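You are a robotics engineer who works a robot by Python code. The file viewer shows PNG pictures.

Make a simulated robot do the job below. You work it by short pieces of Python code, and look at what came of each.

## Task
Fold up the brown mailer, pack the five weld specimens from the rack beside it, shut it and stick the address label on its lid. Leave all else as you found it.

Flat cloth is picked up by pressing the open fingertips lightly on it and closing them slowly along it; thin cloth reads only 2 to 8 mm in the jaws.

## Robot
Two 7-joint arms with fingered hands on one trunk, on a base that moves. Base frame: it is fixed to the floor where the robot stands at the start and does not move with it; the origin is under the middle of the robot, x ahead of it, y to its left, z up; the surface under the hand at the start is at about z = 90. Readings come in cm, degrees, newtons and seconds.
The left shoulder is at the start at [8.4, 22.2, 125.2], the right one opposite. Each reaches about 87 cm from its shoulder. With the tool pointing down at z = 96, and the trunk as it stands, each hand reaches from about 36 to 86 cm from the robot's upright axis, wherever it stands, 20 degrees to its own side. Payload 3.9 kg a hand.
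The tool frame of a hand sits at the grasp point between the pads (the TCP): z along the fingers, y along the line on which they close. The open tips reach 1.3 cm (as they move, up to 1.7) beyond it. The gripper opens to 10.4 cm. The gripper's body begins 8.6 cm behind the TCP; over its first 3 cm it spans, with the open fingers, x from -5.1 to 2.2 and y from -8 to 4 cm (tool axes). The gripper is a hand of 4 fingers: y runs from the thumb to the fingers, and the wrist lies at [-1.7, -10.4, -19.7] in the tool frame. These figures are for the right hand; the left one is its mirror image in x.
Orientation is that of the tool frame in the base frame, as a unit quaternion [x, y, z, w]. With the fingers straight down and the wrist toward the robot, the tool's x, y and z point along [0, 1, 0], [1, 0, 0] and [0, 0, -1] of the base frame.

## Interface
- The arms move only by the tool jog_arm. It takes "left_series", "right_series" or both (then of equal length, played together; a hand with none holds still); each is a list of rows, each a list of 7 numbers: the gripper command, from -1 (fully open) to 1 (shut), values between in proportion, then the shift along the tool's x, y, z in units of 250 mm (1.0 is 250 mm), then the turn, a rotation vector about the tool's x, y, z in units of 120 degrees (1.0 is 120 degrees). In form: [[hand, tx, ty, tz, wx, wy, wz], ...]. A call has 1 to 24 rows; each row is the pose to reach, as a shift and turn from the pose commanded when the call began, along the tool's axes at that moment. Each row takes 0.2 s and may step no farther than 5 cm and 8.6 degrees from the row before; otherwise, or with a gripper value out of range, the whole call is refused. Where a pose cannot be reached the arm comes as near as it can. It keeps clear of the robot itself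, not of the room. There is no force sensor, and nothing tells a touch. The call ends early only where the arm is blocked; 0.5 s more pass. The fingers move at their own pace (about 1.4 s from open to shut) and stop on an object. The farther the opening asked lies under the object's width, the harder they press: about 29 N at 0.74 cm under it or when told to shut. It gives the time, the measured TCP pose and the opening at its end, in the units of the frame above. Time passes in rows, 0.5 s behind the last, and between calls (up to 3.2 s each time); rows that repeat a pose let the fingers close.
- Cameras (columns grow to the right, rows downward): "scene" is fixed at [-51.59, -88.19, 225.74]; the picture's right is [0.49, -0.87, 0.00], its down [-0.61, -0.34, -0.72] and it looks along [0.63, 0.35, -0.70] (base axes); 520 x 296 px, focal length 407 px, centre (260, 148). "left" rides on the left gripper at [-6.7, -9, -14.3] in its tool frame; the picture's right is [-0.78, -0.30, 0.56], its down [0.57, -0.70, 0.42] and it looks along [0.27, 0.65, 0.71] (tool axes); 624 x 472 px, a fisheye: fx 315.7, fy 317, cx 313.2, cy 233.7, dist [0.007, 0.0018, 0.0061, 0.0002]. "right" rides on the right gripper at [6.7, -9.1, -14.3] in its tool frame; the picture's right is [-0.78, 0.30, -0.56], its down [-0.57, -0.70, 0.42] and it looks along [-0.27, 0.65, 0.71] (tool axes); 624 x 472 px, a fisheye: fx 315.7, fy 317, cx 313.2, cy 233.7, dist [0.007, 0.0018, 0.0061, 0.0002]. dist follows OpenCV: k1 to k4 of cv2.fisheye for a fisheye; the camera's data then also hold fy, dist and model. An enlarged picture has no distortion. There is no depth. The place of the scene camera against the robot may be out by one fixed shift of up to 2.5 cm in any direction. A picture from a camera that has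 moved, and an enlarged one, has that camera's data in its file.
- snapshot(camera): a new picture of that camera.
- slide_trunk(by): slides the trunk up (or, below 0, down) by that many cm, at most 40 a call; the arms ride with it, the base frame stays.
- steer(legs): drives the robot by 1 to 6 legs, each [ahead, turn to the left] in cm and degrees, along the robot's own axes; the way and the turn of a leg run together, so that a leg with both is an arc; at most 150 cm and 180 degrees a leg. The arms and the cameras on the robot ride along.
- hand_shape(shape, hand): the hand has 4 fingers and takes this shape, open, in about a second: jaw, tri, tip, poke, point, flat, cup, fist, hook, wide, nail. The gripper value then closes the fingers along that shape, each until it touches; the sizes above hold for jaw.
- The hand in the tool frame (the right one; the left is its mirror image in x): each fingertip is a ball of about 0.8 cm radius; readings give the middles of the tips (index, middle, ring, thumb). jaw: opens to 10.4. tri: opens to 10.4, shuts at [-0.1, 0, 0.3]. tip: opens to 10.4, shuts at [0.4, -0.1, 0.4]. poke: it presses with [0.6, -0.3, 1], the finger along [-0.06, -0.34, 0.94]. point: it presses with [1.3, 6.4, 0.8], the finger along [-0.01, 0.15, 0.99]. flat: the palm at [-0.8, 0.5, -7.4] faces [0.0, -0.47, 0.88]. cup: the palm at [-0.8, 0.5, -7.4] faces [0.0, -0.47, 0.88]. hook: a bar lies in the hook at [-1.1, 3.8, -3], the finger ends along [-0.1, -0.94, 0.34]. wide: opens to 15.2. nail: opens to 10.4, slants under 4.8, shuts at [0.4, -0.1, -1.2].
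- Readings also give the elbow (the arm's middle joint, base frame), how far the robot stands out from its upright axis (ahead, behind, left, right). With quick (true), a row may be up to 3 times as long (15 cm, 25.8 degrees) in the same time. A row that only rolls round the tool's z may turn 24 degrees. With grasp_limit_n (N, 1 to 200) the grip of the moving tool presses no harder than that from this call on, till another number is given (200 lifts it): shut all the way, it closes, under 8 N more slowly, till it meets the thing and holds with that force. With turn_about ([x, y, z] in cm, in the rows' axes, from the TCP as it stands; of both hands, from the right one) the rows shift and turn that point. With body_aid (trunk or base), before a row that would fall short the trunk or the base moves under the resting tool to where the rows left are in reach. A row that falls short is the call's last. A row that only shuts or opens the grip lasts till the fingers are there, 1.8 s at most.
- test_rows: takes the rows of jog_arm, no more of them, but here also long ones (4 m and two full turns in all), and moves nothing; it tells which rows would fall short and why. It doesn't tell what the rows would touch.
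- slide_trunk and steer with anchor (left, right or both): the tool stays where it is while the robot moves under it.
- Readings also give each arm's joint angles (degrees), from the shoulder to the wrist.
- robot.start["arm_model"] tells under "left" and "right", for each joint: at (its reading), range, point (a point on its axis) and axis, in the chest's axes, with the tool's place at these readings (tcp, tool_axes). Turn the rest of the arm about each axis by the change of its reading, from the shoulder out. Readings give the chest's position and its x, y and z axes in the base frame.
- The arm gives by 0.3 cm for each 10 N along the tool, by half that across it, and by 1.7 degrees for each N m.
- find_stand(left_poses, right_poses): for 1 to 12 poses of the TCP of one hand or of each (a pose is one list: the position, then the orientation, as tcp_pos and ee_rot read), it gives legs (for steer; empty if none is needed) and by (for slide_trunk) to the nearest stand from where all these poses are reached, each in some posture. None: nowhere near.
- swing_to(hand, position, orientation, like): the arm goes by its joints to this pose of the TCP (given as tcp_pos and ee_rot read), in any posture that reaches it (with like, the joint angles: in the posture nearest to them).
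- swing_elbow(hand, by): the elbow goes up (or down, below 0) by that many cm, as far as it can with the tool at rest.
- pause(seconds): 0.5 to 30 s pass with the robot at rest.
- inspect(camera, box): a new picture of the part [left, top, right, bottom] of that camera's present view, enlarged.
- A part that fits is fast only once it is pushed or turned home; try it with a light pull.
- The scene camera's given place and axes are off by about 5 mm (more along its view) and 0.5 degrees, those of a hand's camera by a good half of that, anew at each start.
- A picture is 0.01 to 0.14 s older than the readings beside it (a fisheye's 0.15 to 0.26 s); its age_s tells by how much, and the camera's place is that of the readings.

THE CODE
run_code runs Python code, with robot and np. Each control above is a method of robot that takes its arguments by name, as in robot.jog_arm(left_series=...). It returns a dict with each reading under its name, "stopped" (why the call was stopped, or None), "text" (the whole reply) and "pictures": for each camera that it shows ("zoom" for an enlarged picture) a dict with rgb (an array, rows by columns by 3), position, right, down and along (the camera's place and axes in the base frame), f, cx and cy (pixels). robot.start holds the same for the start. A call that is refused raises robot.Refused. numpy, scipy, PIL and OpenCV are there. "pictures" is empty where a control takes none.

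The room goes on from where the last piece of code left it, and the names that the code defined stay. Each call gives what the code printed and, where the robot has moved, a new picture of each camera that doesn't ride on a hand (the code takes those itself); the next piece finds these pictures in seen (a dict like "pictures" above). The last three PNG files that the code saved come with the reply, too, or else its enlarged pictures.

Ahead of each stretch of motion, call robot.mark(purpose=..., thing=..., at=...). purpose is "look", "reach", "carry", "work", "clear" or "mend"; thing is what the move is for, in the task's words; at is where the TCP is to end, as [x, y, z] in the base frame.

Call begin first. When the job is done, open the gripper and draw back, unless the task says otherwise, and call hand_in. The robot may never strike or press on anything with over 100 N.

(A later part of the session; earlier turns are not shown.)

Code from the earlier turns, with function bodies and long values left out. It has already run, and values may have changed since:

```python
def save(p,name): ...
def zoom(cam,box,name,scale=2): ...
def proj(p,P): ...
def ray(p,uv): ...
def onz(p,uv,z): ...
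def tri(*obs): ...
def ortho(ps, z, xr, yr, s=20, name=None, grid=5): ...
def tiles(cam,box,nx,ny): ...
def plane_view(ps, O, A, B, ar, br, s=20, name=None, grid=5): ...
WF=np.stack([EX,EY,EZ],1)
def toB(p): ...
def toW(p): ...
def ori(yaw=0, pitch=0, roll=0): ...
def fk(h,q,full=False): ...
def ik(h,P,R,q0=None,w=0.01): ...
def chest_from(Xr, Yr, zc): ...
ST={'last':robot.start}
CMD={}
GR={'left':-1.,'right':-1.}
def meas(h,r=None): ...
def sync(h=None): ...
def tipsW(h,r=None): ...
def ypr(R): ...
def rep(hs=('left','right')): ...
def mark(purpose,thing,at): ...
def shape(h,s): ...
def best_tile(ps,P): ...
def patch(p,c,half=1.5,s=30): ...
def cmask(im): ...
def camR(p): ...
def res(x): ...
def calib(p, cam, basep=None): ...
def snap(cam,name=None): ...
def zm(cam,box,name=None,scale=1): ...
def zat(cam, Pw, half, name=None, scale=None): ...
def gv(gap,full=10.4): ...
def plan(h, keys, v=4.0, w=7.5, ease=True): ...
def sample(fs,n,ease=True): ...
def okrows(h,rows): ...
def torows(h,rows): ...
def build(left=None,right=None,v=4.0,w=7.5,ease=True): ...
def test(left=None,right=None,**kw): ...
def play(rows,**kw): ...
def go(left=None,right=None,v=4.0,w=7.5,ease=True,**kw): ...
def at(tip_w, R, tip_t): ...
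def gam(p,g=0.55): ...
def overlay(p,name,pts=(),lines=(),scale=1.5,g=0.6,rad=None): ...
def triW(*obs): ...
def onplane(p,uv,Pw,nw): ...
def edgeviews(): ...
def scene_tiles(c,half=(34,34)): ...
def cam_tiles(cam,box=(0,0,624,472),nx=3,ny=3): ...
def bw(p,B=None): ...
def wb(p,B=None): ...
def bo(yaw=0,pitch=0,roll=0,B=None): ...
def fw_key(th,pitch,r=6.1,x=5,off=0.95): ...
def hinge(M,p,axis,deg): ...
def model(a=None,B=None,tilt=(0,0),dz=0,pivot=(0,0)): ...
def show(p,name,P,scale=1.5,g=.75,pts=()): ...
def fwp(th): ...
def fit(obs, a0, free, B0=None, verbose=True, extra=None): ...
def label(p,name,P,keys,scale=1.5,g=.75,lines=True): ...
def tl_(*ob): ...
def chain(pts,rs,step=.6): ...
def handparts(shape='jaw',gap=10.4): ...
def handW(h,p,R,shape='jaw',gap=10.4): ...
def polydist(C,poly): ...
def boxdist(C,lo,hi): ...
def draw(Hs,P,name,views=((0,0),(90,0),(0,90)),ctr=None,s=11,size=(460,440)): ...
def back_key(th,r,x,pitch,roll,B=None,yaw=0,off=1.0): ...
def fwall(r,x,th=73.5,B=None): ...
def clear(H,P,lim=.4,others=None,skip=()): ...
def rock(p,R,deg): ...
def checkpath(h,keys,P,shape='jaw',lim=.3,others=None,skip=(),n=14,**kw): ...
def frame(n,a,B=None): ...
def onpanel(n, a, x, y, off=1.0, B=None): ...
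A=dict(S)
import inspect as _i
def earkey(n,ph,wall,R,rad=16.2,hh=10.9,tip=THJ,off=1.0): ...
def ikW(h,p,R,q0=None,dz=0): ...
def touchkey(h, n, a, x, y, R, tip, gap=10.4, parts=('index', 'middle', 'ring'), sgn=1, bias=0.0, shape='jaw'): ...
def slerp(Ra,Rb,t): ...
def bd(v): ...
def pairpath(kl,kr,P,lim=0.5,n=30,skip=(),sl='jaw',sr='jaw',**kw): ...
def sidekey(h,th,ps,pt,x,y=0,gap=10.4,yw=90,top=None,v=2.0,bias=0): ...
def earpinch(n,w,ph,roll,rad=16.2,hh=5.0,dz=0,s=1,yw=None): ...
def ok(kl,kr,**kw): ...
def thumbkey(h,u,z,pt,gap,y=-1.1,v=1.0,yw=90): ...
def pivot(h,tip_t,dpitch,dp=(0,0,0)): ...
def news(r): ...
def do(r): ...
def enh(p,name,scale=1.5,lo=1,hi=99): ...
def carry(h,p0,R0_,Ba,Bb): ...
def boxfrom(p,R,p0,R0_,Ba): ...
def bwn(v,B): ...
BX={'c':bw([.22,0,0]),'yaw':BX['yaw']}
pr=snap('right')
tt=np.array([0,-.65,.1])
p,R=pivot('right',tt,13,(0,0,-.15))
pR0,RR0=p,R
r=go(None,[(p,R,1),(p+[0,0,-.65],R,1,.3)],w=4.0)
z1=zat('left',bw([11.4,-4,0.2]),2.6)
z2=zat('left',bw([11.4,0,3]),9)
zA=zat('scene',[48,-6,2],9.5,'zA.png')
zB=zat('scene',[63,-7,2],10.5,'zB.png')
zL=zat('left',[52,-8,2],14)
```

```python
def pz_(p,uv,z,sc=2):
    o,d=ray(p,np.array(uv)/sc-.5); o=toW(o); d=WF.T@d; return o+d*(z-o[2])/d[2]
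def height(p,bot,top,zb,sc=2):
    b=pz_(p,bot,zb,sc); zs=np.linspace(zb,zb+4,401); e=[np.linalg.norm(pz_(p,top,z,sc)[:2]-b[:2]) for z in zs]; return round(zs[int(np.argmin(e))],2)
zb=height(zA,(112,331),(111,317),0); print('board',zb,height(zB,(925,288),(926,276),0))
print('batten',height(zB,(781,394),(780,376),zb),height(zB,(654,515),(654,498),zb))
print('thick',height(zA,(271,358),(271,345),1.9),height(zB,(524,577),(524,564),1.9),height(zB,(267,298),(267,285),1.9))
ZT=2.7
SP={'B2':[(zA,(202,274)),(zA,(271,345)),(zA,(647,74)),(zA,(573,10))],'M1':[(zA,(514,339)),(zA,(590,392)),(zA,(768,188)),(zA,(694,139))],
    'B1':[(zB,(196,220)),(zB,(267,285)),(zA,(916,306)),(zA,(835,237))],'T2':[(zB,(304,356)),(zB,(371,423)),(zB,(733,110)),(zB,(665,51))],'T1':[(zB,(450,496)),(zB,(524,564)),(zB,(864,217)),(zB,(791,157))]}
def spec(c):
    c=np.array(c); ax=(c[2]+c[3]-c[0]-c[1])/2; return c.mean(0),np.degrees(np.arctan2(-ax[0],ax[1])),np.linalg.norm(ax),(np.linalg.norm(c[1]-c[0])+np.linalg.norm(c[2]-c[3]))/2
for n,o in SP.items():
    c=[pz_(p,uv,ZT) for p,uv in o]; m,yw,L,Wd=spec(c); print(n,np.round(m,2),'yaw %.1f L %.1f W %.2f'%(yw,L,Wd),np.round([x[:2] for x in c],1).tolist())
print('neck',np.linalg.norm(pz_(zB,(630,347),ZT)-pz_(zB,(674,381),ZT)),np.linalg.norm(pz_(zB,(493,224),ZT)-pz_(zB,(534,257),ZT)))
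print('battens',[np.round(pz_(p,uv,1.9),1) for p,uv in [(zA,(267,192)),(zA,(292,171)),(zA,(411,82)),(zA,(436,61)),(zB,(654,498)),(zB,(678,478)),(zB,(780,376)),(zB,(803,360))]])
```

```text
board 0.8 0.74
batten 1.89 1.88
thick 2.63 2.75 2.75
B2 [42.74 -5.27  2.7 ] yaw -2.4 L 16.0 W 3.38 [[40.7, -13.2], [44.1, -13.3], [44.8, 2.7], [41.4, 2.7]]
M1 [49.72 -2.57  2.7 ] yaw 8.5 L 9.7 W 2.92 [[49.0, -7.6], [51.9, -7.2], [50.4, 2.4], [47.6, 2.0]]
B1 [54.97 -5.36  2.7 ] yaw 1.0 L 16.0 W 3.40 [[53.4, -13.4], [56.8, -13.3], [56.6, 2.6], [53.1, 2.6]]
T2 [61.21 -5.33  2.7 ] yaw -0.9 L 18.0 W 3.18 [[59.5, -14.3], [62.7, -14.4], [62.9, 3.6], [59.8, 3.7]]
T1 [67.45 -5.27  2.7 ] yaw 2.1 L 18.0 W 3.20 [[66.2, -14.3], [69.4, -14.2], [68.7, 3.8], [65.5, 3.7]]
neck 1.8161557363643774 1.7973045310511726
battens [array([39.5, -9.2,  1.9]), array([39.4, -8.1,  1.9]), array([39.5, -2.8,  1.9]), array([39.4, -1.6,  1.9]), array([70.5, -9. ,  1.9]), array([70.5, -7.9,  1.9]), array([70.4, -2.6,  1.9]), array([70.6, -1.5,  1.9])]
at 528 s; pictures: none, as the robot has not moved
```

```python
def ikS(h,p,R,dy=0,dz=0,seeds=None):
    best=None; s=1
    for q0 in seeds or ([20,40,-30,100,80,-60,-30],[10,10,-20,100,0,-90,60],[20,30,-20,90,100,-30,0],[30,10,0,80,-20,-90,100]):
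        q,e,m=ikW(h,np.array(p,float)-[0,dy,0],R,q0,dz)
        if q[5]<5 and (best is None or (e>.1,-m)<(best[1]>.1,-best[2])): best=(q,e,m)
    return 'none' if best is None else '%s e%.1f m%d'%(np.round(best[0]).astype(int).tolist(),best[1],best[2])
for dy,c in ((0,(6,-11)),(7,(6,-5.5))):
    Bq={'c':np.array([*c,0.]),'yaw':0}; print('== drive',dy,'box',c)
    for n,p in (('T1',(67.45,-5.3,2.8)),('T1 up',(67.45,-5.3,11)),('B2',(42.7,-5.3,2.8))): print(n,ikS('right',p,ori(-90,0,0),dy))
    print('place',ikS('right',bwn([0,0,1.2],Bq),ori(0,0,0),dy),'| above',ikS('right',bwn([0,0,12],Bq),ori(0,0,0),dy))
    print('tuck fold',ikS('right',bwn([4,8,24],Bq),ori(0,25,0),dy),'|',ikS('right',bwn([4,1,19],Bq),ori(0,25,0),dy))
    print('flap start R',ikS('right',bwn([15,14,14],Bq),ori(15,0,80),dy),'L',ikS('left',bwn([-15,14,14],Bq),ori(-15,0,-80),dy))
    print('tuck in',ikS('right',bwn([0,-7,14],Bq),ori(0,25,0),dy),'|',ikS('right',bwn([0,-6,8],Bq),ori(0,15,0),dy))
    print('label',ikS('left',(-33.7,13.8,6.7),ori(-7,60,0),dy),'| lay',ikS('left',bwn([2,-5,9.5],Bq),ori(0,55,0),dy))
```

```text
== drive 0 box (6, -11)
T1 [59, 59, -74, 46, 56, -73, 100] e0.0 m41
T1 up [70, 68, -84, 56, 64, -78, 100] e0.0 m37
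B2 [77, 57, -97, 81, 68, -88, 136] e0.0 m27
place [63, 39, -82, 103, 30, -72, 89] e0.0 m40 | above [83, 47, -87, 112, 48, -73, 93] e0.0 m31
tuck fold [78, 53, -77, 112, 25, -73, 89] e0.0 m32 | [28, 12, -36, 116, -16, -85, 44] e0.0 m27
flap start R [54, 24, 6, 37, 97, -76, 0] e0.0 m34 L [52, 24, 6, 39, 98, -76, 0] e0.0 m36
tuck in [13, 6, -48, 121, -34, -84, 46] e0.0 m22 | [16, 9, -47, 115, -23, -86, 50] e0.0 m28
label none | lay [9, 18, -56, 104, -73, -60, 87] e0.0 m40
== drive 7 box (6, -5.5)
T1 [52, 78, -75, 76, 57, -75, 112] e0.0 m40
T1 up [66, 85, -83, 82, 63, -79, 109] e0.0 m36
B2 [75, 69, -96, 102, 65, -90, 144] e0.0 m24
place [63, 40, -83, 106, 29, -74, 91] e0.0 m37 | above [83, 48, -88, 115, 48, -74, 95] e0.0 m28
tuck fold [79, 55, -77, 115, 25, -74, 90] e0.0 m28 | [25, 10, -37, 119, -19, -86, 42] e0.0 m25
flap start R [47, 25, 3, 49, 99, -75, 5] e0.0 m40 L [46, 25, 4, 50, 99, -75, 5] e0.0 m40
tuck in [10, 5, -49, 123, -36, -84, 45] e0.0 m21 | [13, 7, -47, 117, -26, -86, 48] e0.0 m26
label none | lay [6, 18, -56, 105, -75, -60, 87] e0.0 m38
at 528 s; pictures: none, as the robot has not moved
```

```python
A.update(topR=90,inR=90,sideR=90,feR=90,beR=90)
B0=dict(BX); Bn={'c':np.array([6,-5.5,0.]),'yaw':2.5}
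pT,RT=carry('right',pR0,RR0,B0,Bn)
pL,RL=CMD['left']; RLw=ori(-85,10,0)
kl1=[(pL+bd([-.4,0,3]),RL,-1),(pL+bd([-.8,0,9.8]),RL,gv(8))]; kr1=[(pR0+[0,0,.1],RR0,1,.3)]
kl2=[(np.array([-19,-13,13.]),RLw,gv(3))]; kr2=[(pT+[0,0,.1],RT,1)]
pairpath(kl1,None,model(A),lim=.3,n=10,skip=('table','base'))
ok(kl1+kl2,kr1+kr2)
mark('clear','mailer floor',kl1[-1][0]); go(kl1,kr1)
mark('carry','mailer, square on the bench',pT); go(kl2,kr2,v=2.0,w=3.5); rep()
BX={'c':Bn['c'],'yaw':0}; P=model(A); pl=snap('left'); show(pl,'l0.png',P); pz=zat('scene',bw([0,0,6]),19); show(pz,'s1.png',P,2)
```

```text
left tcp [-19.12 -12.9   13.01] ypr [-85.1  10.    0.1] dev [-0.12  0.1   0.01] 0.2 gap 3.19 jaw
   tips(tool) [[-0.92, 2.25, 0.4], [1.1, 2.3, 0.41], [3.07, 2.33, 0.15], [0.06, -2.53, 0.31]] 
   tips(W) [[-16.76, -13.63, 13.01], [-16.88, -11.61, 13.01], [-17.07, -9.65, 13.27], [-21.55, -13.05, 12.26]] 
   q [36.9, 67.0, -25.1, 94.3, 115.5, -77.5, -60.2] elbow [-41. -47.  28.]
right tcp [18.01 -6.19  3.24] ypr [92.4  3.2  0.1] dev [-0.09 -0.11  0.07] 0.3 gap 0.95 jaw
   tips(tool) [[0.83, 1.06, 0.28], [-1.1, 1.16, 0.35], [-3.13, 1.48, -0.06], [0.05, -0.82, 0.14]] 
   tips(W) [[16.97, -7.06, 3.02], [16.79, -5.14, 2.95], [16.41, -3.12, 3.38], [18.82, -6.2, 3.05]] 
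   q [51.2, 37.0, -38.1, 71.7, 93.3, -78.5, -63.4] elbow [ 40. -38.  23.]
at 531 s; pictures: scene, l0.png, s1.png
```

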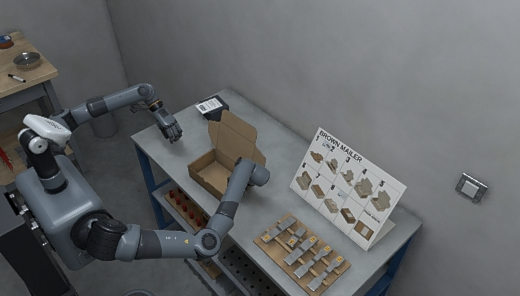

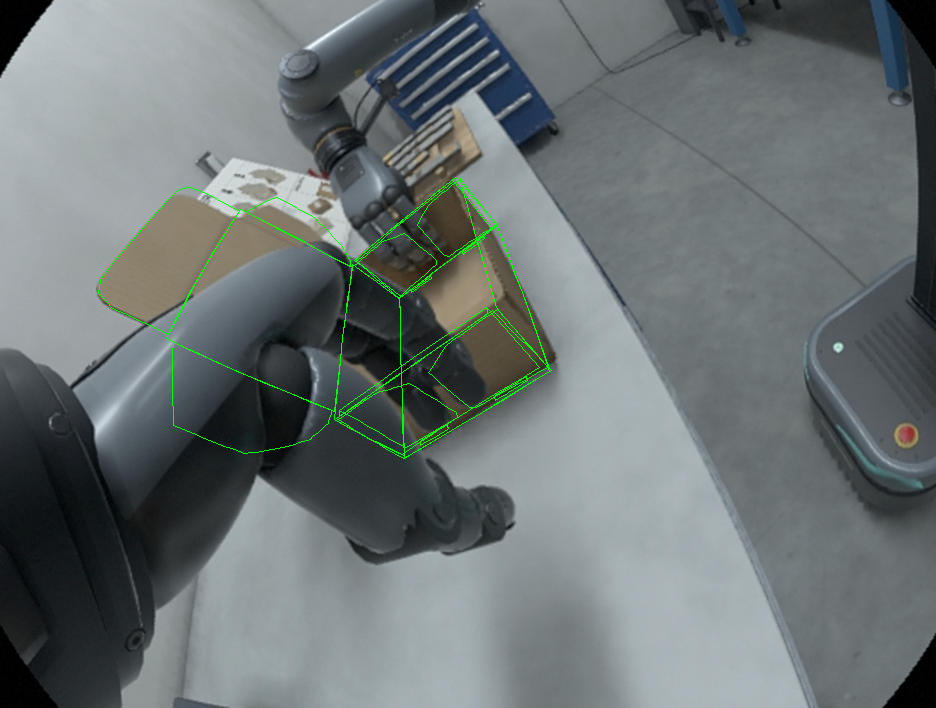

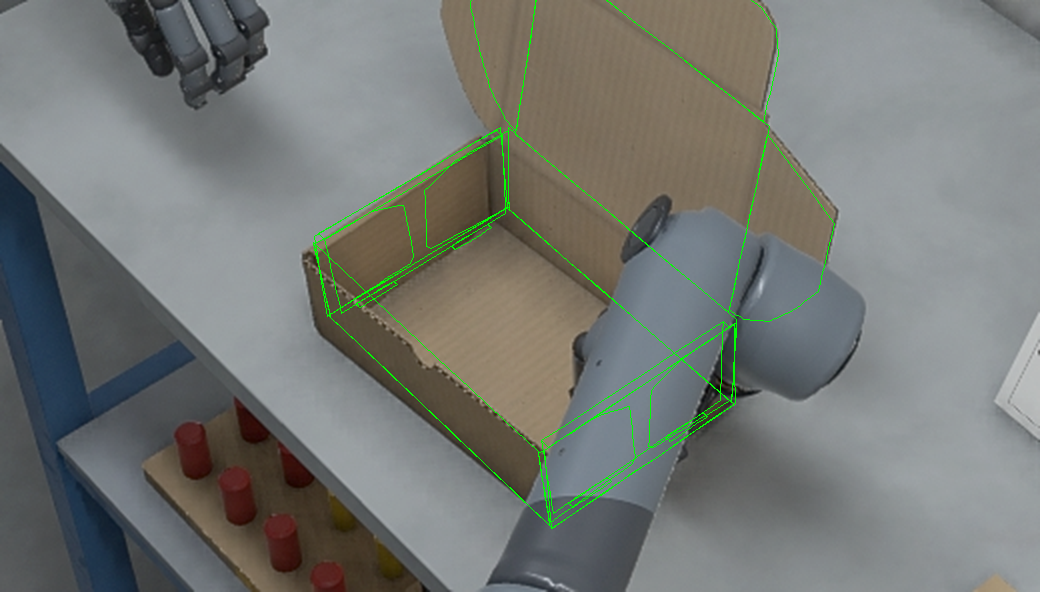

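```python
BX={'c':Bn['c'],'yaw':2.5}
pR,RR=CMD['right']
kr=[(pR+[0,0,.4],RR,gv(3.2)),(pR+[0,-.3,6],RR,gv(4)),(np.array([22,-8,12.5]),ori(80,2,0),gv(4)),(np.array([42,-13,14.]),ori(0,0,0),gv(4)),(np.array([66.5,-12.3,12.5]),ori(-88,0,0),gv(4))]
pairpath(None,kr,model(A),lim=.6,n=40,skip=('feR','beR'),w=8)
ok(None,kr,w=8)
mark('reach','weld specimen T1',[67.45,-5.3,12.5]); go(None,kr,w=8); rep(['right'])
r=do(robot.steer(legs=[[7,0]])); print(r['stopped'],r['robot x, y, heading']); sync(); rep()
pr=snap('right'); overlay(pr,'r0.png',(),[],1.5,.75)
```

```text
t=0.00 L [-25.3  -6.4  13. ]  | R [12.1 -1.1  3.2] index-sideR -0.3; index-inR -0.9; middle-sideR -0.3; middle-inR -0.9; ring-sideR -0.3; ring-inR -0.8; thumb-sideR 0.2
  t=0.03 L [-25.3  -6.4  13. ]  | R [12.1 -1.1  3.2] index-sideR 0.2; index-inR -0.4; middle-sideR 0.2; middle-inR -0.4; ring-sideR 0.2; ring-inR -0.4
  t=0.05 L [-25.3  -6.4  13. ]  | R [12.1 -1.1  3.3] index-inR 0.1; middle-inR 0.1; ring-inR 0.1
  t=0.08 L [-25.3  -6.4  13. ]  | R [12.1 -1.1  3.5] index-inR 0.6; ring-inR 0.6
right hand would fall short: row 24 (row 24: the arm is stretched; short by 0.8 cm and 219.0 degrees; another posture of the arm reaches the last pose; with body_aid the robot looks for a place from which the rows are in reach)
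right fingertips at the last pose, as now bent (base frame): [[18.3, -71.2, 102.3], [16.5, -70.7, 102.3], [14.5, -70.3, 102.7], [18.1, -69.1, 102.5]]
Traceback (most recent call last):
  File "code152", line 6, in <module>
    ok(None,kr,w=8)
    ~~^^^^^^^^^^^^^
  File "code121", line 7, in ok
    if 'short' in t: print(t); raise RuntimeError('would fall short')
                               ^^^^^^^^^^^^^^^^^^^^^^^^^^^^^^^^^^^^^^
RuntimeError: would fall short
at 531 s; pictures: scene
```

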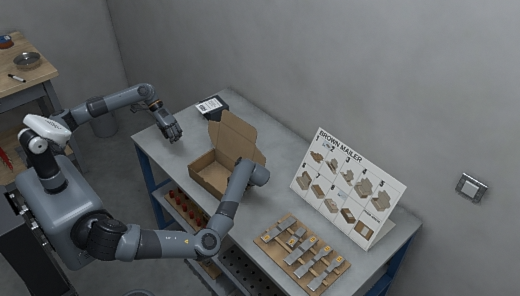

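```python
kr[-1]=(np.array([66.5,-12.3,12.5]),ori(-85,0,0),gv(4))
ok(None,kr,w=8)
mark('reach','weld specimen T1',[67.45,-5.3,12.5]); go(None,kr,w=8); rep(['right'])
r=do(robot.steer(legs=[[7,0]])); print(r['stopped'],r['robot x, y, heading']); sync(); rep()
pr=snap('right'); overlay(pr,'r0.png',(),[],1.5,.75)
```

```text
right tcp [ 66.29 -12.53  12.44] ypr [-85.    0.2  -0.1] dev [-0.21 -0.23 -0.06] 0.3 gap 4.06 jaw
   tips(tool) [[0.91, 2.88, 0.37], [-1.12, 2.81, 0.3], [-3.21, 2.79, 0.03], [-0.03, -2.86, 0.26]] 
   tips(W) [[69.08, -11.37, 12.08], [69.19, -13.4, 12.15], [69.35, -15.48, 12.43], [63.45, -12.81, 12.17]] 
   q [30.0, 70.2, -25.3, 82.1, 37.2, -94.4, 92.0] elbow [ 54. -50.  28.]
None [-9.68, 3.28, -18.9]
left tcp [-19.08  -5.8   12.78] ypr [-85.2  10.1  -0. ] dev [0. 0. 0.] 0.0 gap 2.77 jaw
   tips(tool) [[-0.86, 2.29, 0.32], [1.14, 2.21, 0.42], [3.07, 2.33, 0.15], [-0.01, -2.34, 0.27]] 
   tips(W) [[-16.71, -6.46, 12.87], [-16.94, -4.48, 12.75], [-17.03, -2.55, 13.04], [-21.33, -6.0, 12.11]] 
   q [36.9, 66.8, -25.3, 94.1, 115.4, -77.4, -60.4] elbow [-41. -40.  28.]
right tcp [66.45 -5.35 12.32] ypr [-85.   -0.1  -0.2] dev [0. 0. 0.] 0.0 gap 4.06 jaw
   tips(tool) [[0.91, 2.88, 0.37], [-1.12, 2.81, 0.3], [-3.21, 2.79, 0.03], [-0.03, -2.86, 0.26]] 
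   tips(W) [[69.24, -4.2, 11.94], [69.34, -6.22, 12.02], [69.51, -8.31, 12.3], [63.6, -5.63, 12.06]] 
   q [30.0, 70.2, -25.3, 82.0, 37.3, -94.3, 91.9] elbow [ 54. -43.  28.]
at 539 s; pictures: scene, r0.png
```

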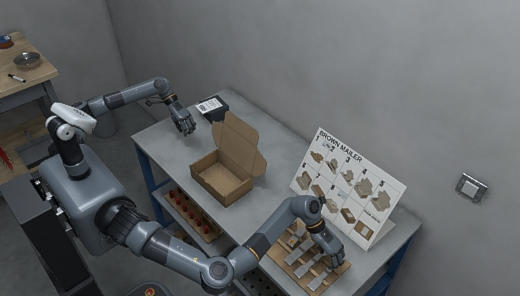

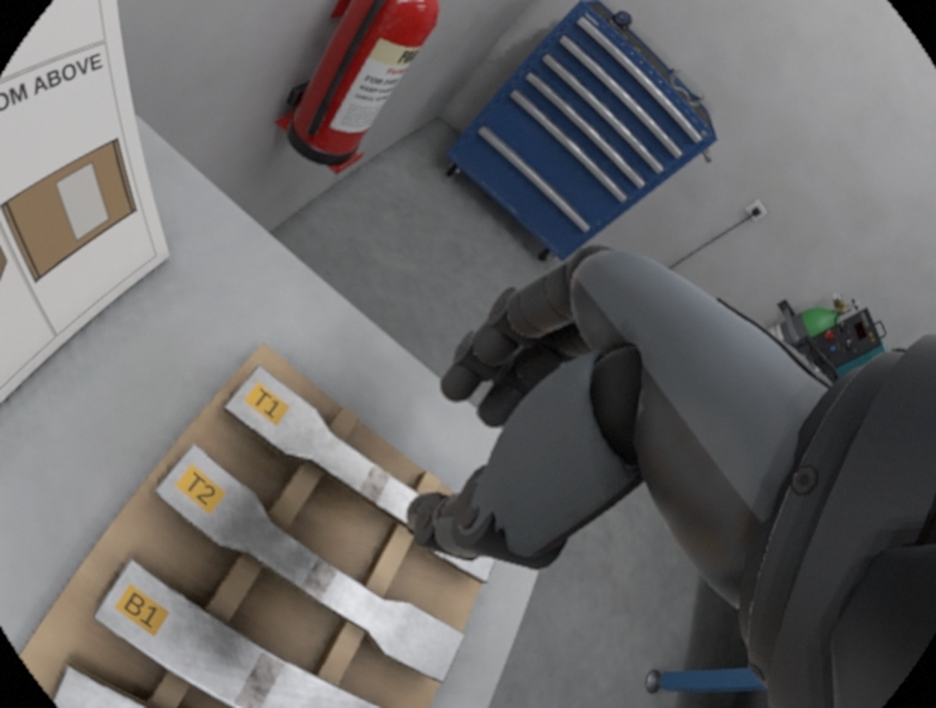

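```python
import re,ast
def truecmd(h):
    t=robot.test_rows(**{h+'_series':[[GR[h],0,0,0,0,0,0]]})['text']; tips=np.array(ast.literal_eval(re.search(r'\(base frame\): (\[\[.*\]\])',t).group(1)))
    tt=np.array(ST['last'][h+'_fingertips']); R=CMD[h][1]; return np.mean([toW(b)-R@a for a,b in zip(tt,tips)],0)
for h in('left','right'):
    p=truecmd(h); print(h,np.round(p,2),np.round(CMD[h][0],2)); CMD[h]=(p,CMD[h][1])
c1=zat('right',[64,0,2.7],5.5,'c1.png'); c2=zat('right',[60,-9,2.7],8,'c2.png'); c3=zat('right',[51,-1,2.7],5.5,'c3.png')
```

```text
left [-19.15  -6.02  12.89] [-19.08  -5.8   12.78]
right [66.37 -5.45 12.39] [66.45 -5.35 12.32]
at 539 s; pictures: scene, c1.png, c2.png, c3.png
```

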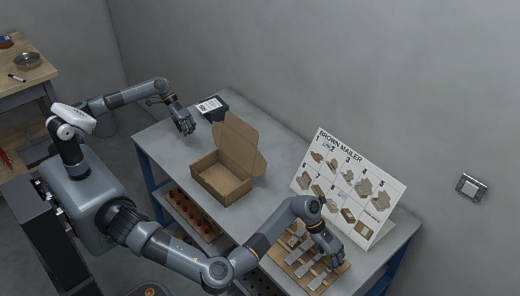

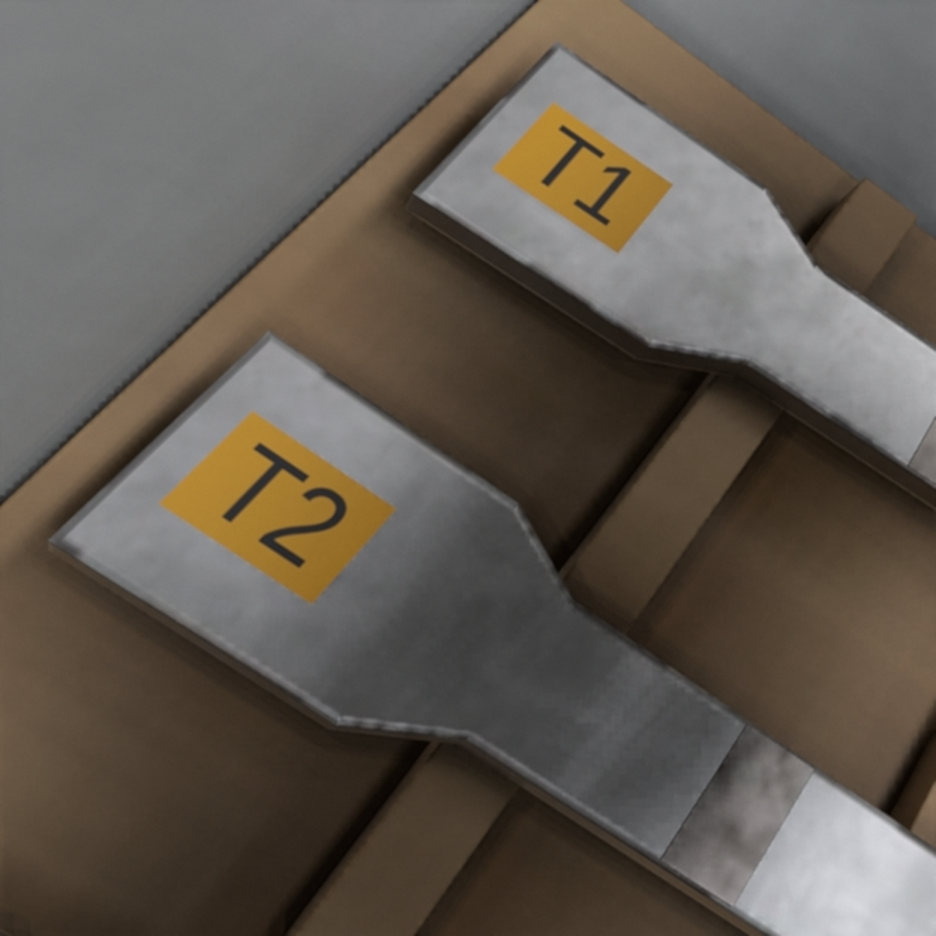

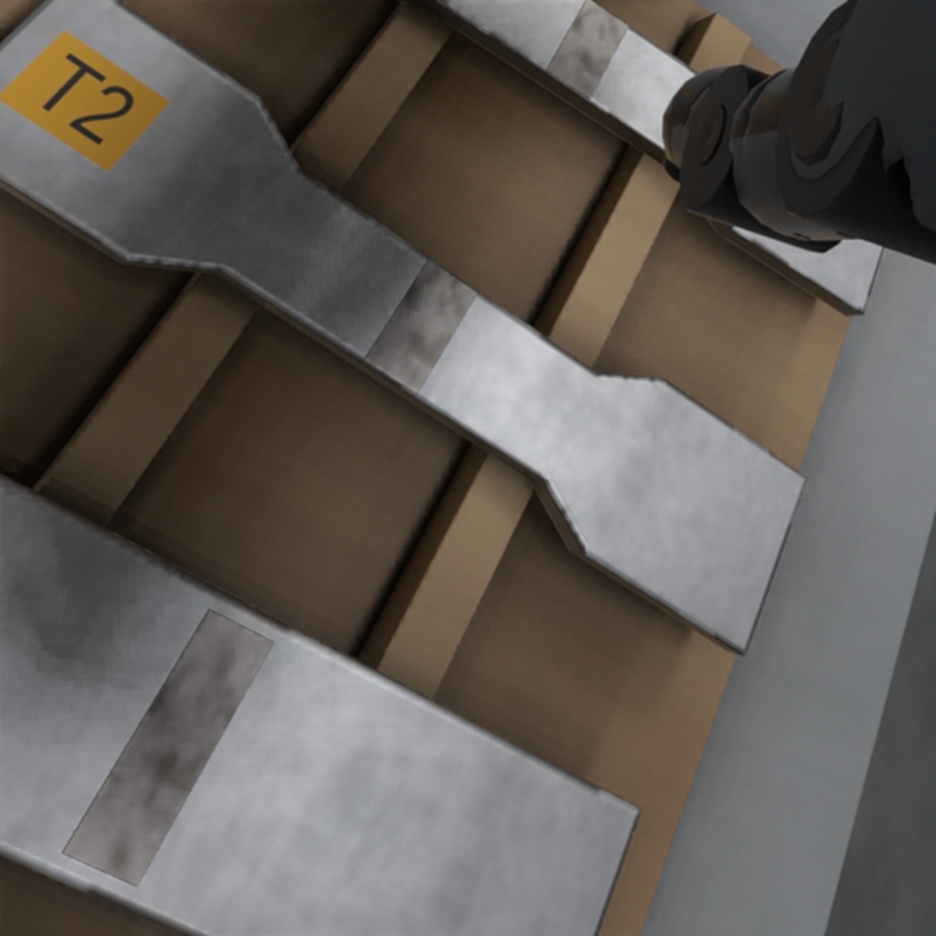

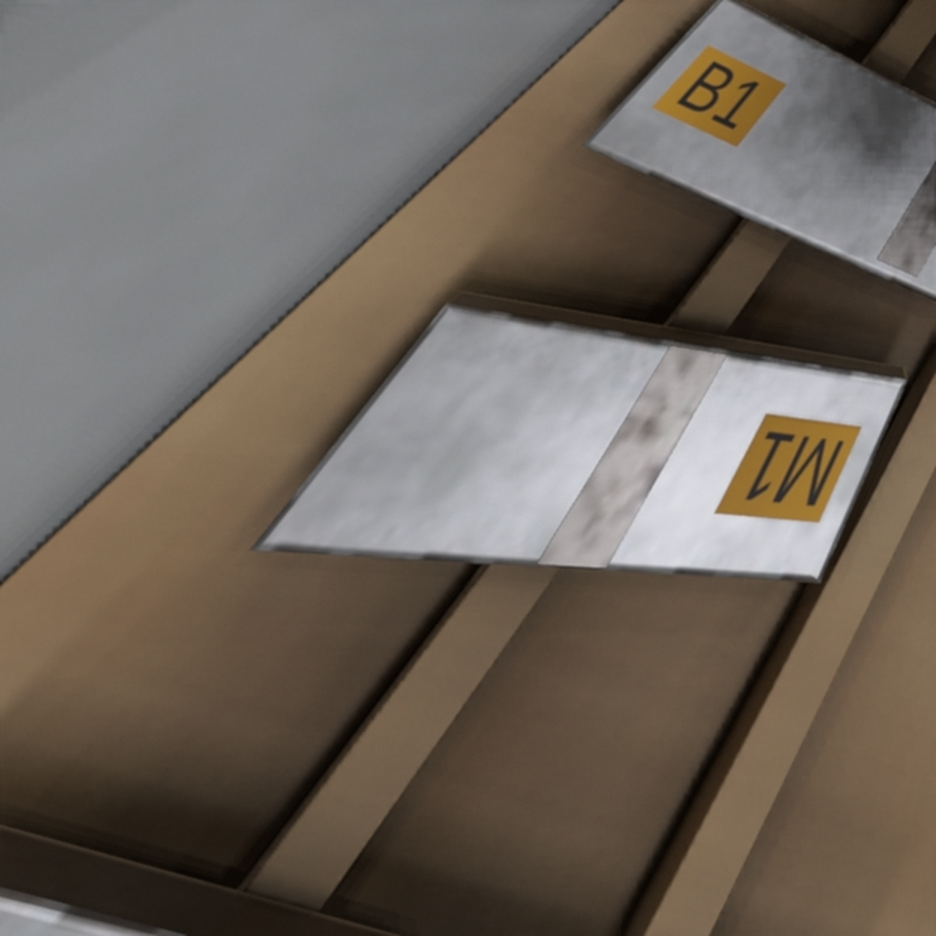

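```python
def T(a,ua,sa,b,ub,sb):
    X,e=tri((a,np.array(ua)/sa-.5),(b,np.array(ub)/sb-.5)); return np.round(toW(X),2),np.round(e,2)
pairs={'T1 farL':(c1,(413,194),zB,(791,157)),'T1 farR':(c1,(557,43),zB,(864,217)),'T2 farL':(c1,(51,541),zB,(665,51)),'T2 farR':(c1,(269,331),zB,(733,110)),'T2 nearL':(c2,(745,653),zB,(304,356)),'T2 nearR':(c2,(806,480),zB,(371,423)),
'B1 nearR':(c2,(640,808),zB,(267,285)),'B1 farL':(c3,(588,146),zA,(835,237)),'M1 farL':(c3,(254,549),zA,(694,139)),'M1 farR':(c3,(446,304),zA,(768,188)),'M1 nearR':(c3,(906,379),zA,(590,392)),'M1 nearL':(c3,(821,582),zA,(514,339))}
for n,(a,ua,b,ub) in pairs.items(): print(n,T(a,ua,1.5,b,ub,2),'hand only z=2.7',np.round(pz_(a,ua,2.7,1.5),2))
print('T1 weld',np.round(np.mean([pz_(c2,u,2.7,1.5) for u in [(549,68),(591,99),(628,28),(586,-1)]],0),2),'T2 weld',np.round(np.mean([pz_(c2,u,2.7,1.5) for u in [(366,358),(419,391),(477,294),(427,262)]],0),2))
pz=zat('scene',bw([0,0,7]),19,'s1.png'); pl=snap('left'); overlay(pl,'l0.png',(),[],1.5,.75)
```

```text
T1 farL (array([65.44,  3.62,  2.65]), array([0.13, 0.13])) hand only z=2.7 [65.33  3.5   2.7 ]
T1 farR (array([68.65,  3.71,  2.63]), array([0.1, 0.1])) hand only z=2.7 [68.55  3.61  2.7 ]
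T2 farL (array([59.65,  3.66,  2.58]), array([0.11, 0.11])) hand only z=2.7 [59.55  3.57  2.7 ]
T2 farR (array([62.86,  3.63,  2.59]), array([0.09, 0.09])) hand only z=2.7 [62.77  3.54  2.7 ]
T2 nearL (array([ 59.4 , -14.38,   2.83]), array([0.12, 0.12])) hand only z=2.7 [ 59.31 -14.51   2.7 ]
T2 nearR (array([ 62.54, -14.46,   2.75]), array([0.15, 0.15])) hand only z=2.7 [ 62.42 -14.57   2.7 ]
B1 nearR (array([ 56.72, -13.4 ,   2.79]), array([0.1, 0.1])) hand only z=2.7 [ 56.62 -13.5    2.7 ]
B1 farL (array([53.09,  2.45,  2.96]), array([0.14, 0.14])) hand only z=2.7 [52.92  2.41  2.7 ]
M1 farL (array([47.62,  1.76,  3.18]), array([0.14, 0.14])) hand only z=2.7 [47.28  1.78  2.7 ]
M1 farR (array([50.41,  2.29,  2.9 ]), array([0.11, 0.11])) hand only z=2.7 [50.25  2.28  2.7 ]
M1 nearR (array([51.82, -7.2 ,  2.77]), array([0.1, 0.1])) hand only z=2.7 [51.71 -7.25  2.7 ]
M1 nearL (array([48.94, -7.66,  2.91]), array([0.12, 0.12])) hand only z=2.7 [48.73 -7.76  2.7 ]
T1 weld [67.3  -5.53  2.7 ] T2 weld [61.03 -5.53  2.7 ]
at 539 s; pictures: s1.png, l0.png
```

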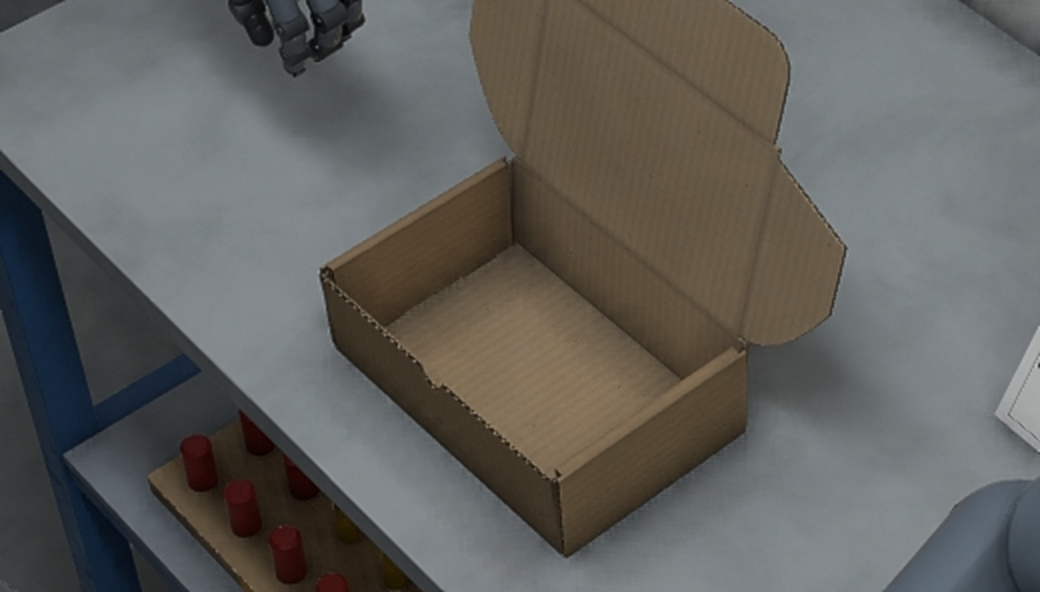

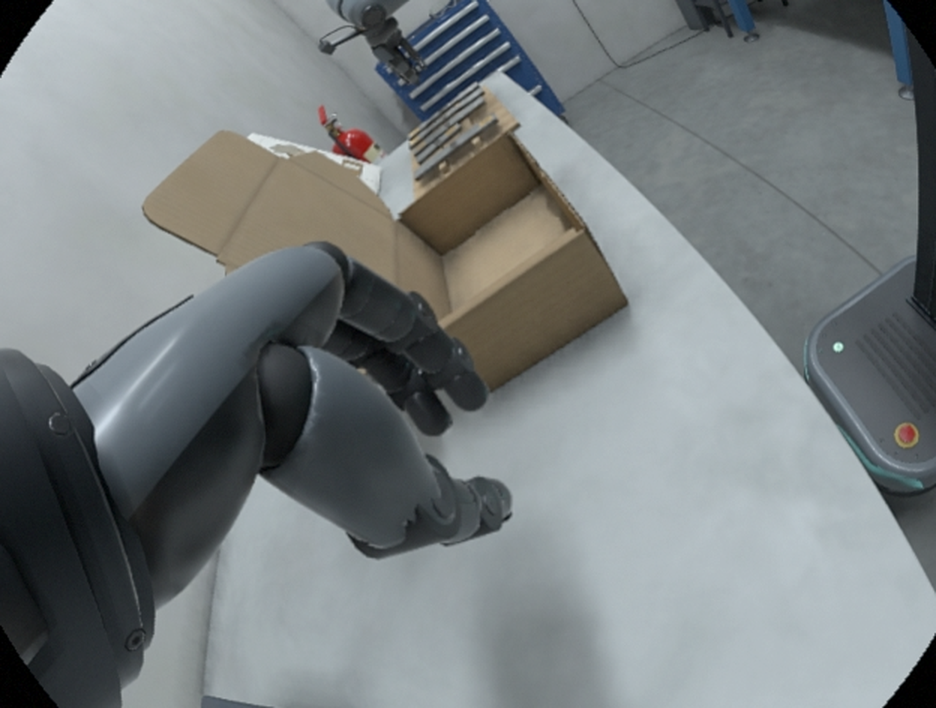

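```python
obs=[(pz,2,'front',0,(334,342)),(pz,2,'sideR',0,(567,555)),(pz,2,'front',2,(556,481)),(pz,2,'front',3,(323,277)),(pz,2,'sideR',3,(746,430)),(pz,2,'sideR',2,(743,345)),(pz,2,'sideL',2,(506,158)),(pz,2,'dustR',4,(831,314)),(pz,2,'dustR',5,(847,247)),(pz,2,'dustL',4,(470,37)),(pl,1.5,'sideL',0,(628,303)),(pl,1.5,'front',3,(585,228)),(pl,1.5,'front',2,(514,133)),(pl,1.5,'lid',3,(218,257))]
S,B,P=fit(obs,A,['cx','cy','yaw','back','lid','front']); BX=B; A.update({k:S[k] for k in('back','lid','front')})
SPC={'T1':((67.37,-5.42),2.1,1.8),'T2':((61.12,-5.43),-.9,1.8),'B1':((54.9,-5.45),1.0,3.4),'B2':((42.65,-5.37),-2.4,3.4),'M1':((49.62,-2.67),8.5,2.95)}
shape('right','tri'); rep(['right'])
(c,yw,wd)=SPC['T1']; Rg=ori(-90+yw,0,0); pg=np.array([*c,2.8])+Rg@[.1,0,0]
k=[(pg+[0,0,3.6],Rg,gv(3.0)),(pg,Rg,gv(3.0),1.3)]
ok(None,k); mark('reach','weld specimen T1',pg); go(None,k); rep(['right'])
c1=zat('right',pg,6,'c1.png'); pz=zat('scene',pg,6,'s1.png')
```

```text
{'cx': 7.26, 'cy': -5.9, 'yaw': 1.37, 'back': 85.96, 'lid': -8.94, 'front': 86.46} res [0.54 0.06 0.15 0.2  0.2  0.28 0.17 0.11 0.11 0.25 0.16 0.15 0.46 0.4 ]
right tcp [66.45 -5.55 12.37] ypr [-85.    0.   -0.1] dev [ 0.08 -0.1  -0.02] 0.2 gap 10.26 tri
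   tips(tool) [[1.18, 5.63, 0.33], [-1.11, 5.92, 0.4], [-3.04, -0.86, -4.99], [-0.02, -5.93, 0.17]] 
   tips(W) [[71.96, -3.88, 12.04], [72.45, -6.14, 11.97], [65.86, -8.65, 17.37], [60.55, -6.09, 12.2]] 
   q [29.9, 70.2, -25.2, 82.1, 37.3, -94.3, 92.0] elbow [ 54. -43.  28.]
right tcp [67.36 -5.3   2.88] ypr [-87.9   0.1   0.2] dev [-0.01  0.02  0.08] 0.3 gap 3.08 tri
   tips(tool) [[0.89, 2.27, 0.38], [-1.09, 2.17, 0.41], [-3.04, -0.76, -5.3], [-0.04, -2.43, 0.29]] 
   tips(W) [[69.59, -4.32, 2.51], [69.57, -6.3, 2.47], [66.71, -8.39, 8.17], [64.93, -5.43, 2.59]] 
   q [28.1, 62.6, -29.8, 72.4, 31.4, -85.6, 96.5] elbow [ 52. -42.  24.]
at 543 s; pictures: scene, c1.png, s1.png
```

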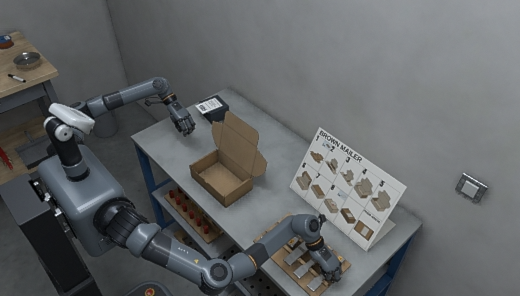

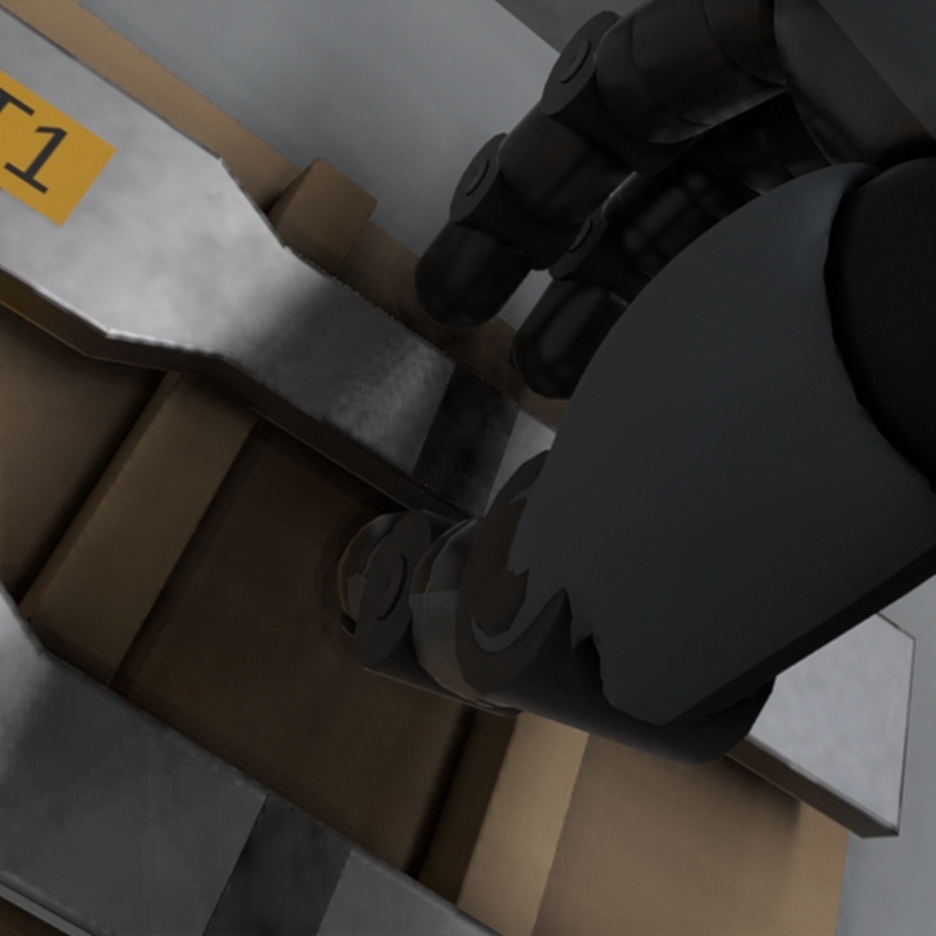

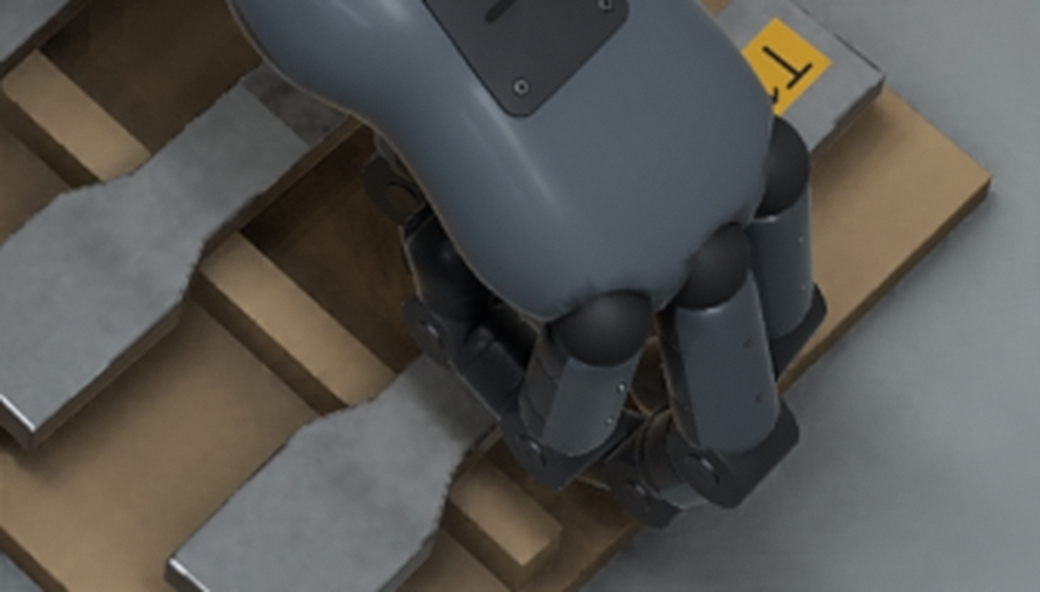

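```python
def gap(h='right'): return ST['last'][h+'_finger_gap']
def carrykeys(pg,Rg,off=0.0):
    RP=bo(0,0,0); yw0=np.degrees(np.arctan2(-Rg[0,1],Rg[1,1])); top=bw([off,0.2,11.3]); d=pg[0]-top[0]
    return [(pg+[0,0,3.5],Rg,1,2.0),(np.array([pg[0]-.2*d,-6.2,9.5]),ori(yw0*.75,0,0),1),(np.array([top[0]+.42*d,-6.5,11.8]),ori(yw0*.18,0,0),1),(top+[0,0,0],RP,1)]
mark('reach','weld specimen T1',pg); go(None,[(pg,Rg,1)],grasp_limit_n=200); print('gap',gap()); assert 1.2<gap()<2.2
k=carrykeys(pg,Rg,off=-.1); pairpath(None,k,model(A),lim=1.0,n=25,skip=('rack',)); ok(None,k)
mark('carry','weld specimen T1',bw([0,0,1.6])); go(None,k); rep(['right'])
pr=snap('right'); show(pr,'r0.png',model(A)); pz=zat('scene',bw([0,0,8]),16); show(pz,'s1.png',model(A),2)
```

```text
gap 1.47
right tcp [ 7.07 -5.79 11.12] ypr [ 1.5  0.1 -0.4] dev [-0.08 -0.09 -0.18] 0.4 gap 1.39 tri
   tips(tool) [[0.84, 1.38, 0.36], [-1.16, 1.41, 0.34], [-3.01, -0.43, -6.41], [0.07, -1.55, 0.19]] 
   tips(W) [[6.2, -4.43, 10.76], [8.2, -4.35, 10.79], [10.05, -6.16, 17.55], [7.04, -7.34, 10.93]] 
   q [50.8, 35.5, -56.9, 113.4, 27.6, -91.2, 71.6] elbow [ 39. -31.  22.]
at 549 s; pictures: scene, r0.png, s1.png
```

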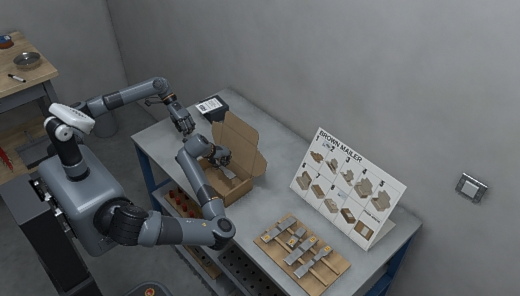

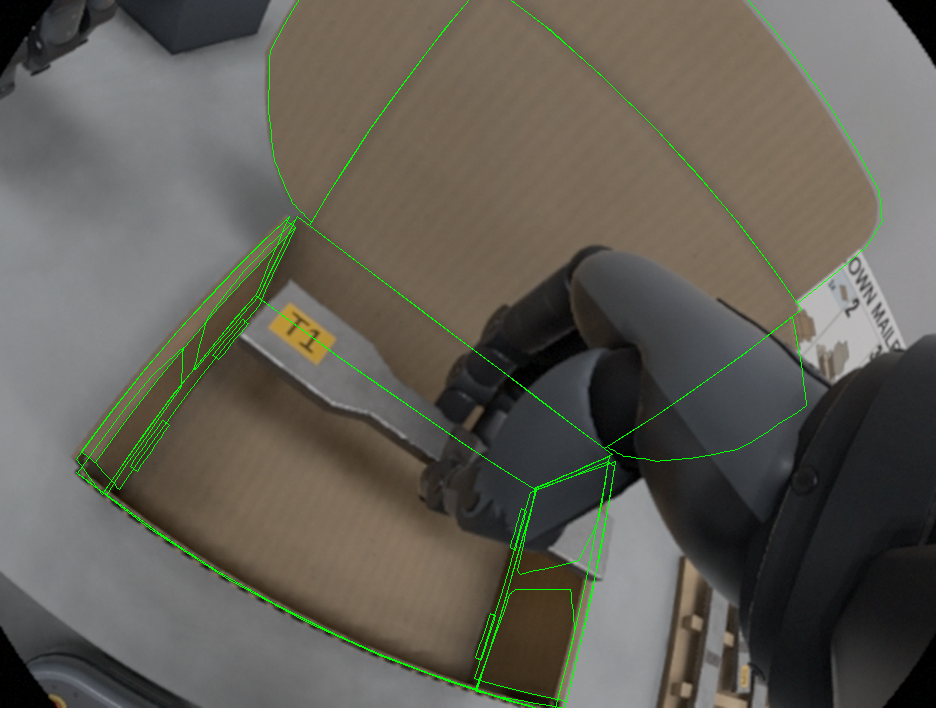

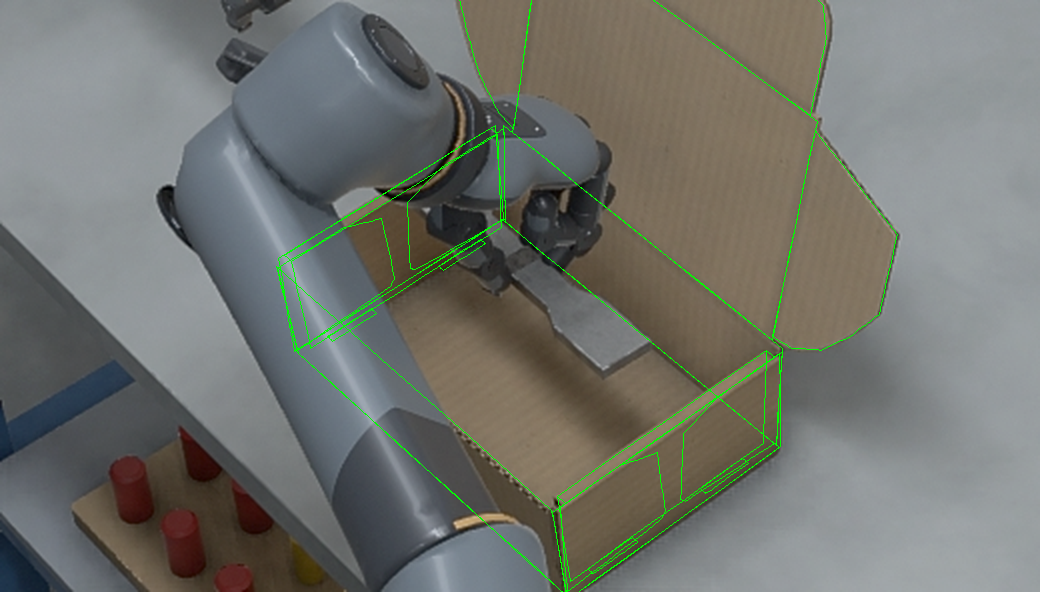

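```python
rep()
print(SPC, BX, A)
```

```text
left tcp [-19.12  -6.02  12.83] ypr [-85.1  10.    0.1] dev [ 0.03  0.   -0.06] 0.2 gap 2.77 jaw
   tips(tool) [[-0.86, 2.29, 0.32], [1.14, 2.21, 0.42], [3.07, 2.33, 0.15], [-0.01, -2.34, 0.27]] 
   tips(W) [[-16.74, -6.68, 12.91], [-16.97, -4.69, 12.8], [-17.06, -2.76, 13.09], [-21.36, -6.22, 12.16]] 
   q [36.8, 66.8, -25.3, 94.3, 115.4, -77.4, -60.3] elbow [-41. -40.  28.]
right tcp [ 7.07 -5.79 11.12] ypr [ 1.5  0.1 -0.4] dev [-0.08 -0.09 -0.18] 0.4 gap 1.39 tri
   tips(tool) [[0.84, 1.38, 0.36], [-1.16, 1.41, 0.34], [-3.01, -0.43, -6.41], [0.07, -1.55, 0.19]] 
   tips(W) [[6.2, -4.43, 10.76], [8.2, -4.35, 10.79], [10.05, -6.16, 17.55], [7.04, -7.34, 10.93]] 
   q [50.8, 35.5, -56.9, 113.4, 27.6, -91.2, 71.6] elbow [ 39. -31.  22.]
{'T1': ((67.37, -5.42), 2.1, 1.8), 'T2': ((61.12, -5.43), -0.9, 1.8), 'B1': ((54.9, -5.45), 1.0, 3.4), 'B2': ((42.65, -5.37), -2.4, 3.4), 'M1': ((49.62, -2.67), 8.5, 2.95)} {'c': array([ 7.2620646 , -5.89762069,  0.        ]), 'yaw': np.float64(1.3720412740778374)} {'front': np.float64(86.46122748716832), 'back': np.float64(85.96177070924337), 'lid': np.float64(-8.936292160368055), 'feL': 90, 'feR': 90, 'tx': 0, 'ty': 0, 'dz': 0, 'cx': np.float64(-1.855475209124078), 'cy': np.float64(-17.24802981175707), 'yaw': np.float64(-0.7401550016198076), 'beR': 90, 'beL': 90, 'dustL': np.float64(-2.696930053860039), 'sideL': 90, 'topL': 90, 'inL': 90, 'sideR': 90, 'topR': 90, 'inR': 90}
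at 549 s; pictures: none, as the robot has not moved
```

```python
pr=snap('right'); show(pr,'a.png',model(A))
pl=snap('left'); show(pl,'b.png',model(A))
z=zat('scene',bw([0,0,6]),22,'c.png')
```

```text
at 549 s; pictures: a.png, b.png, c.png
```

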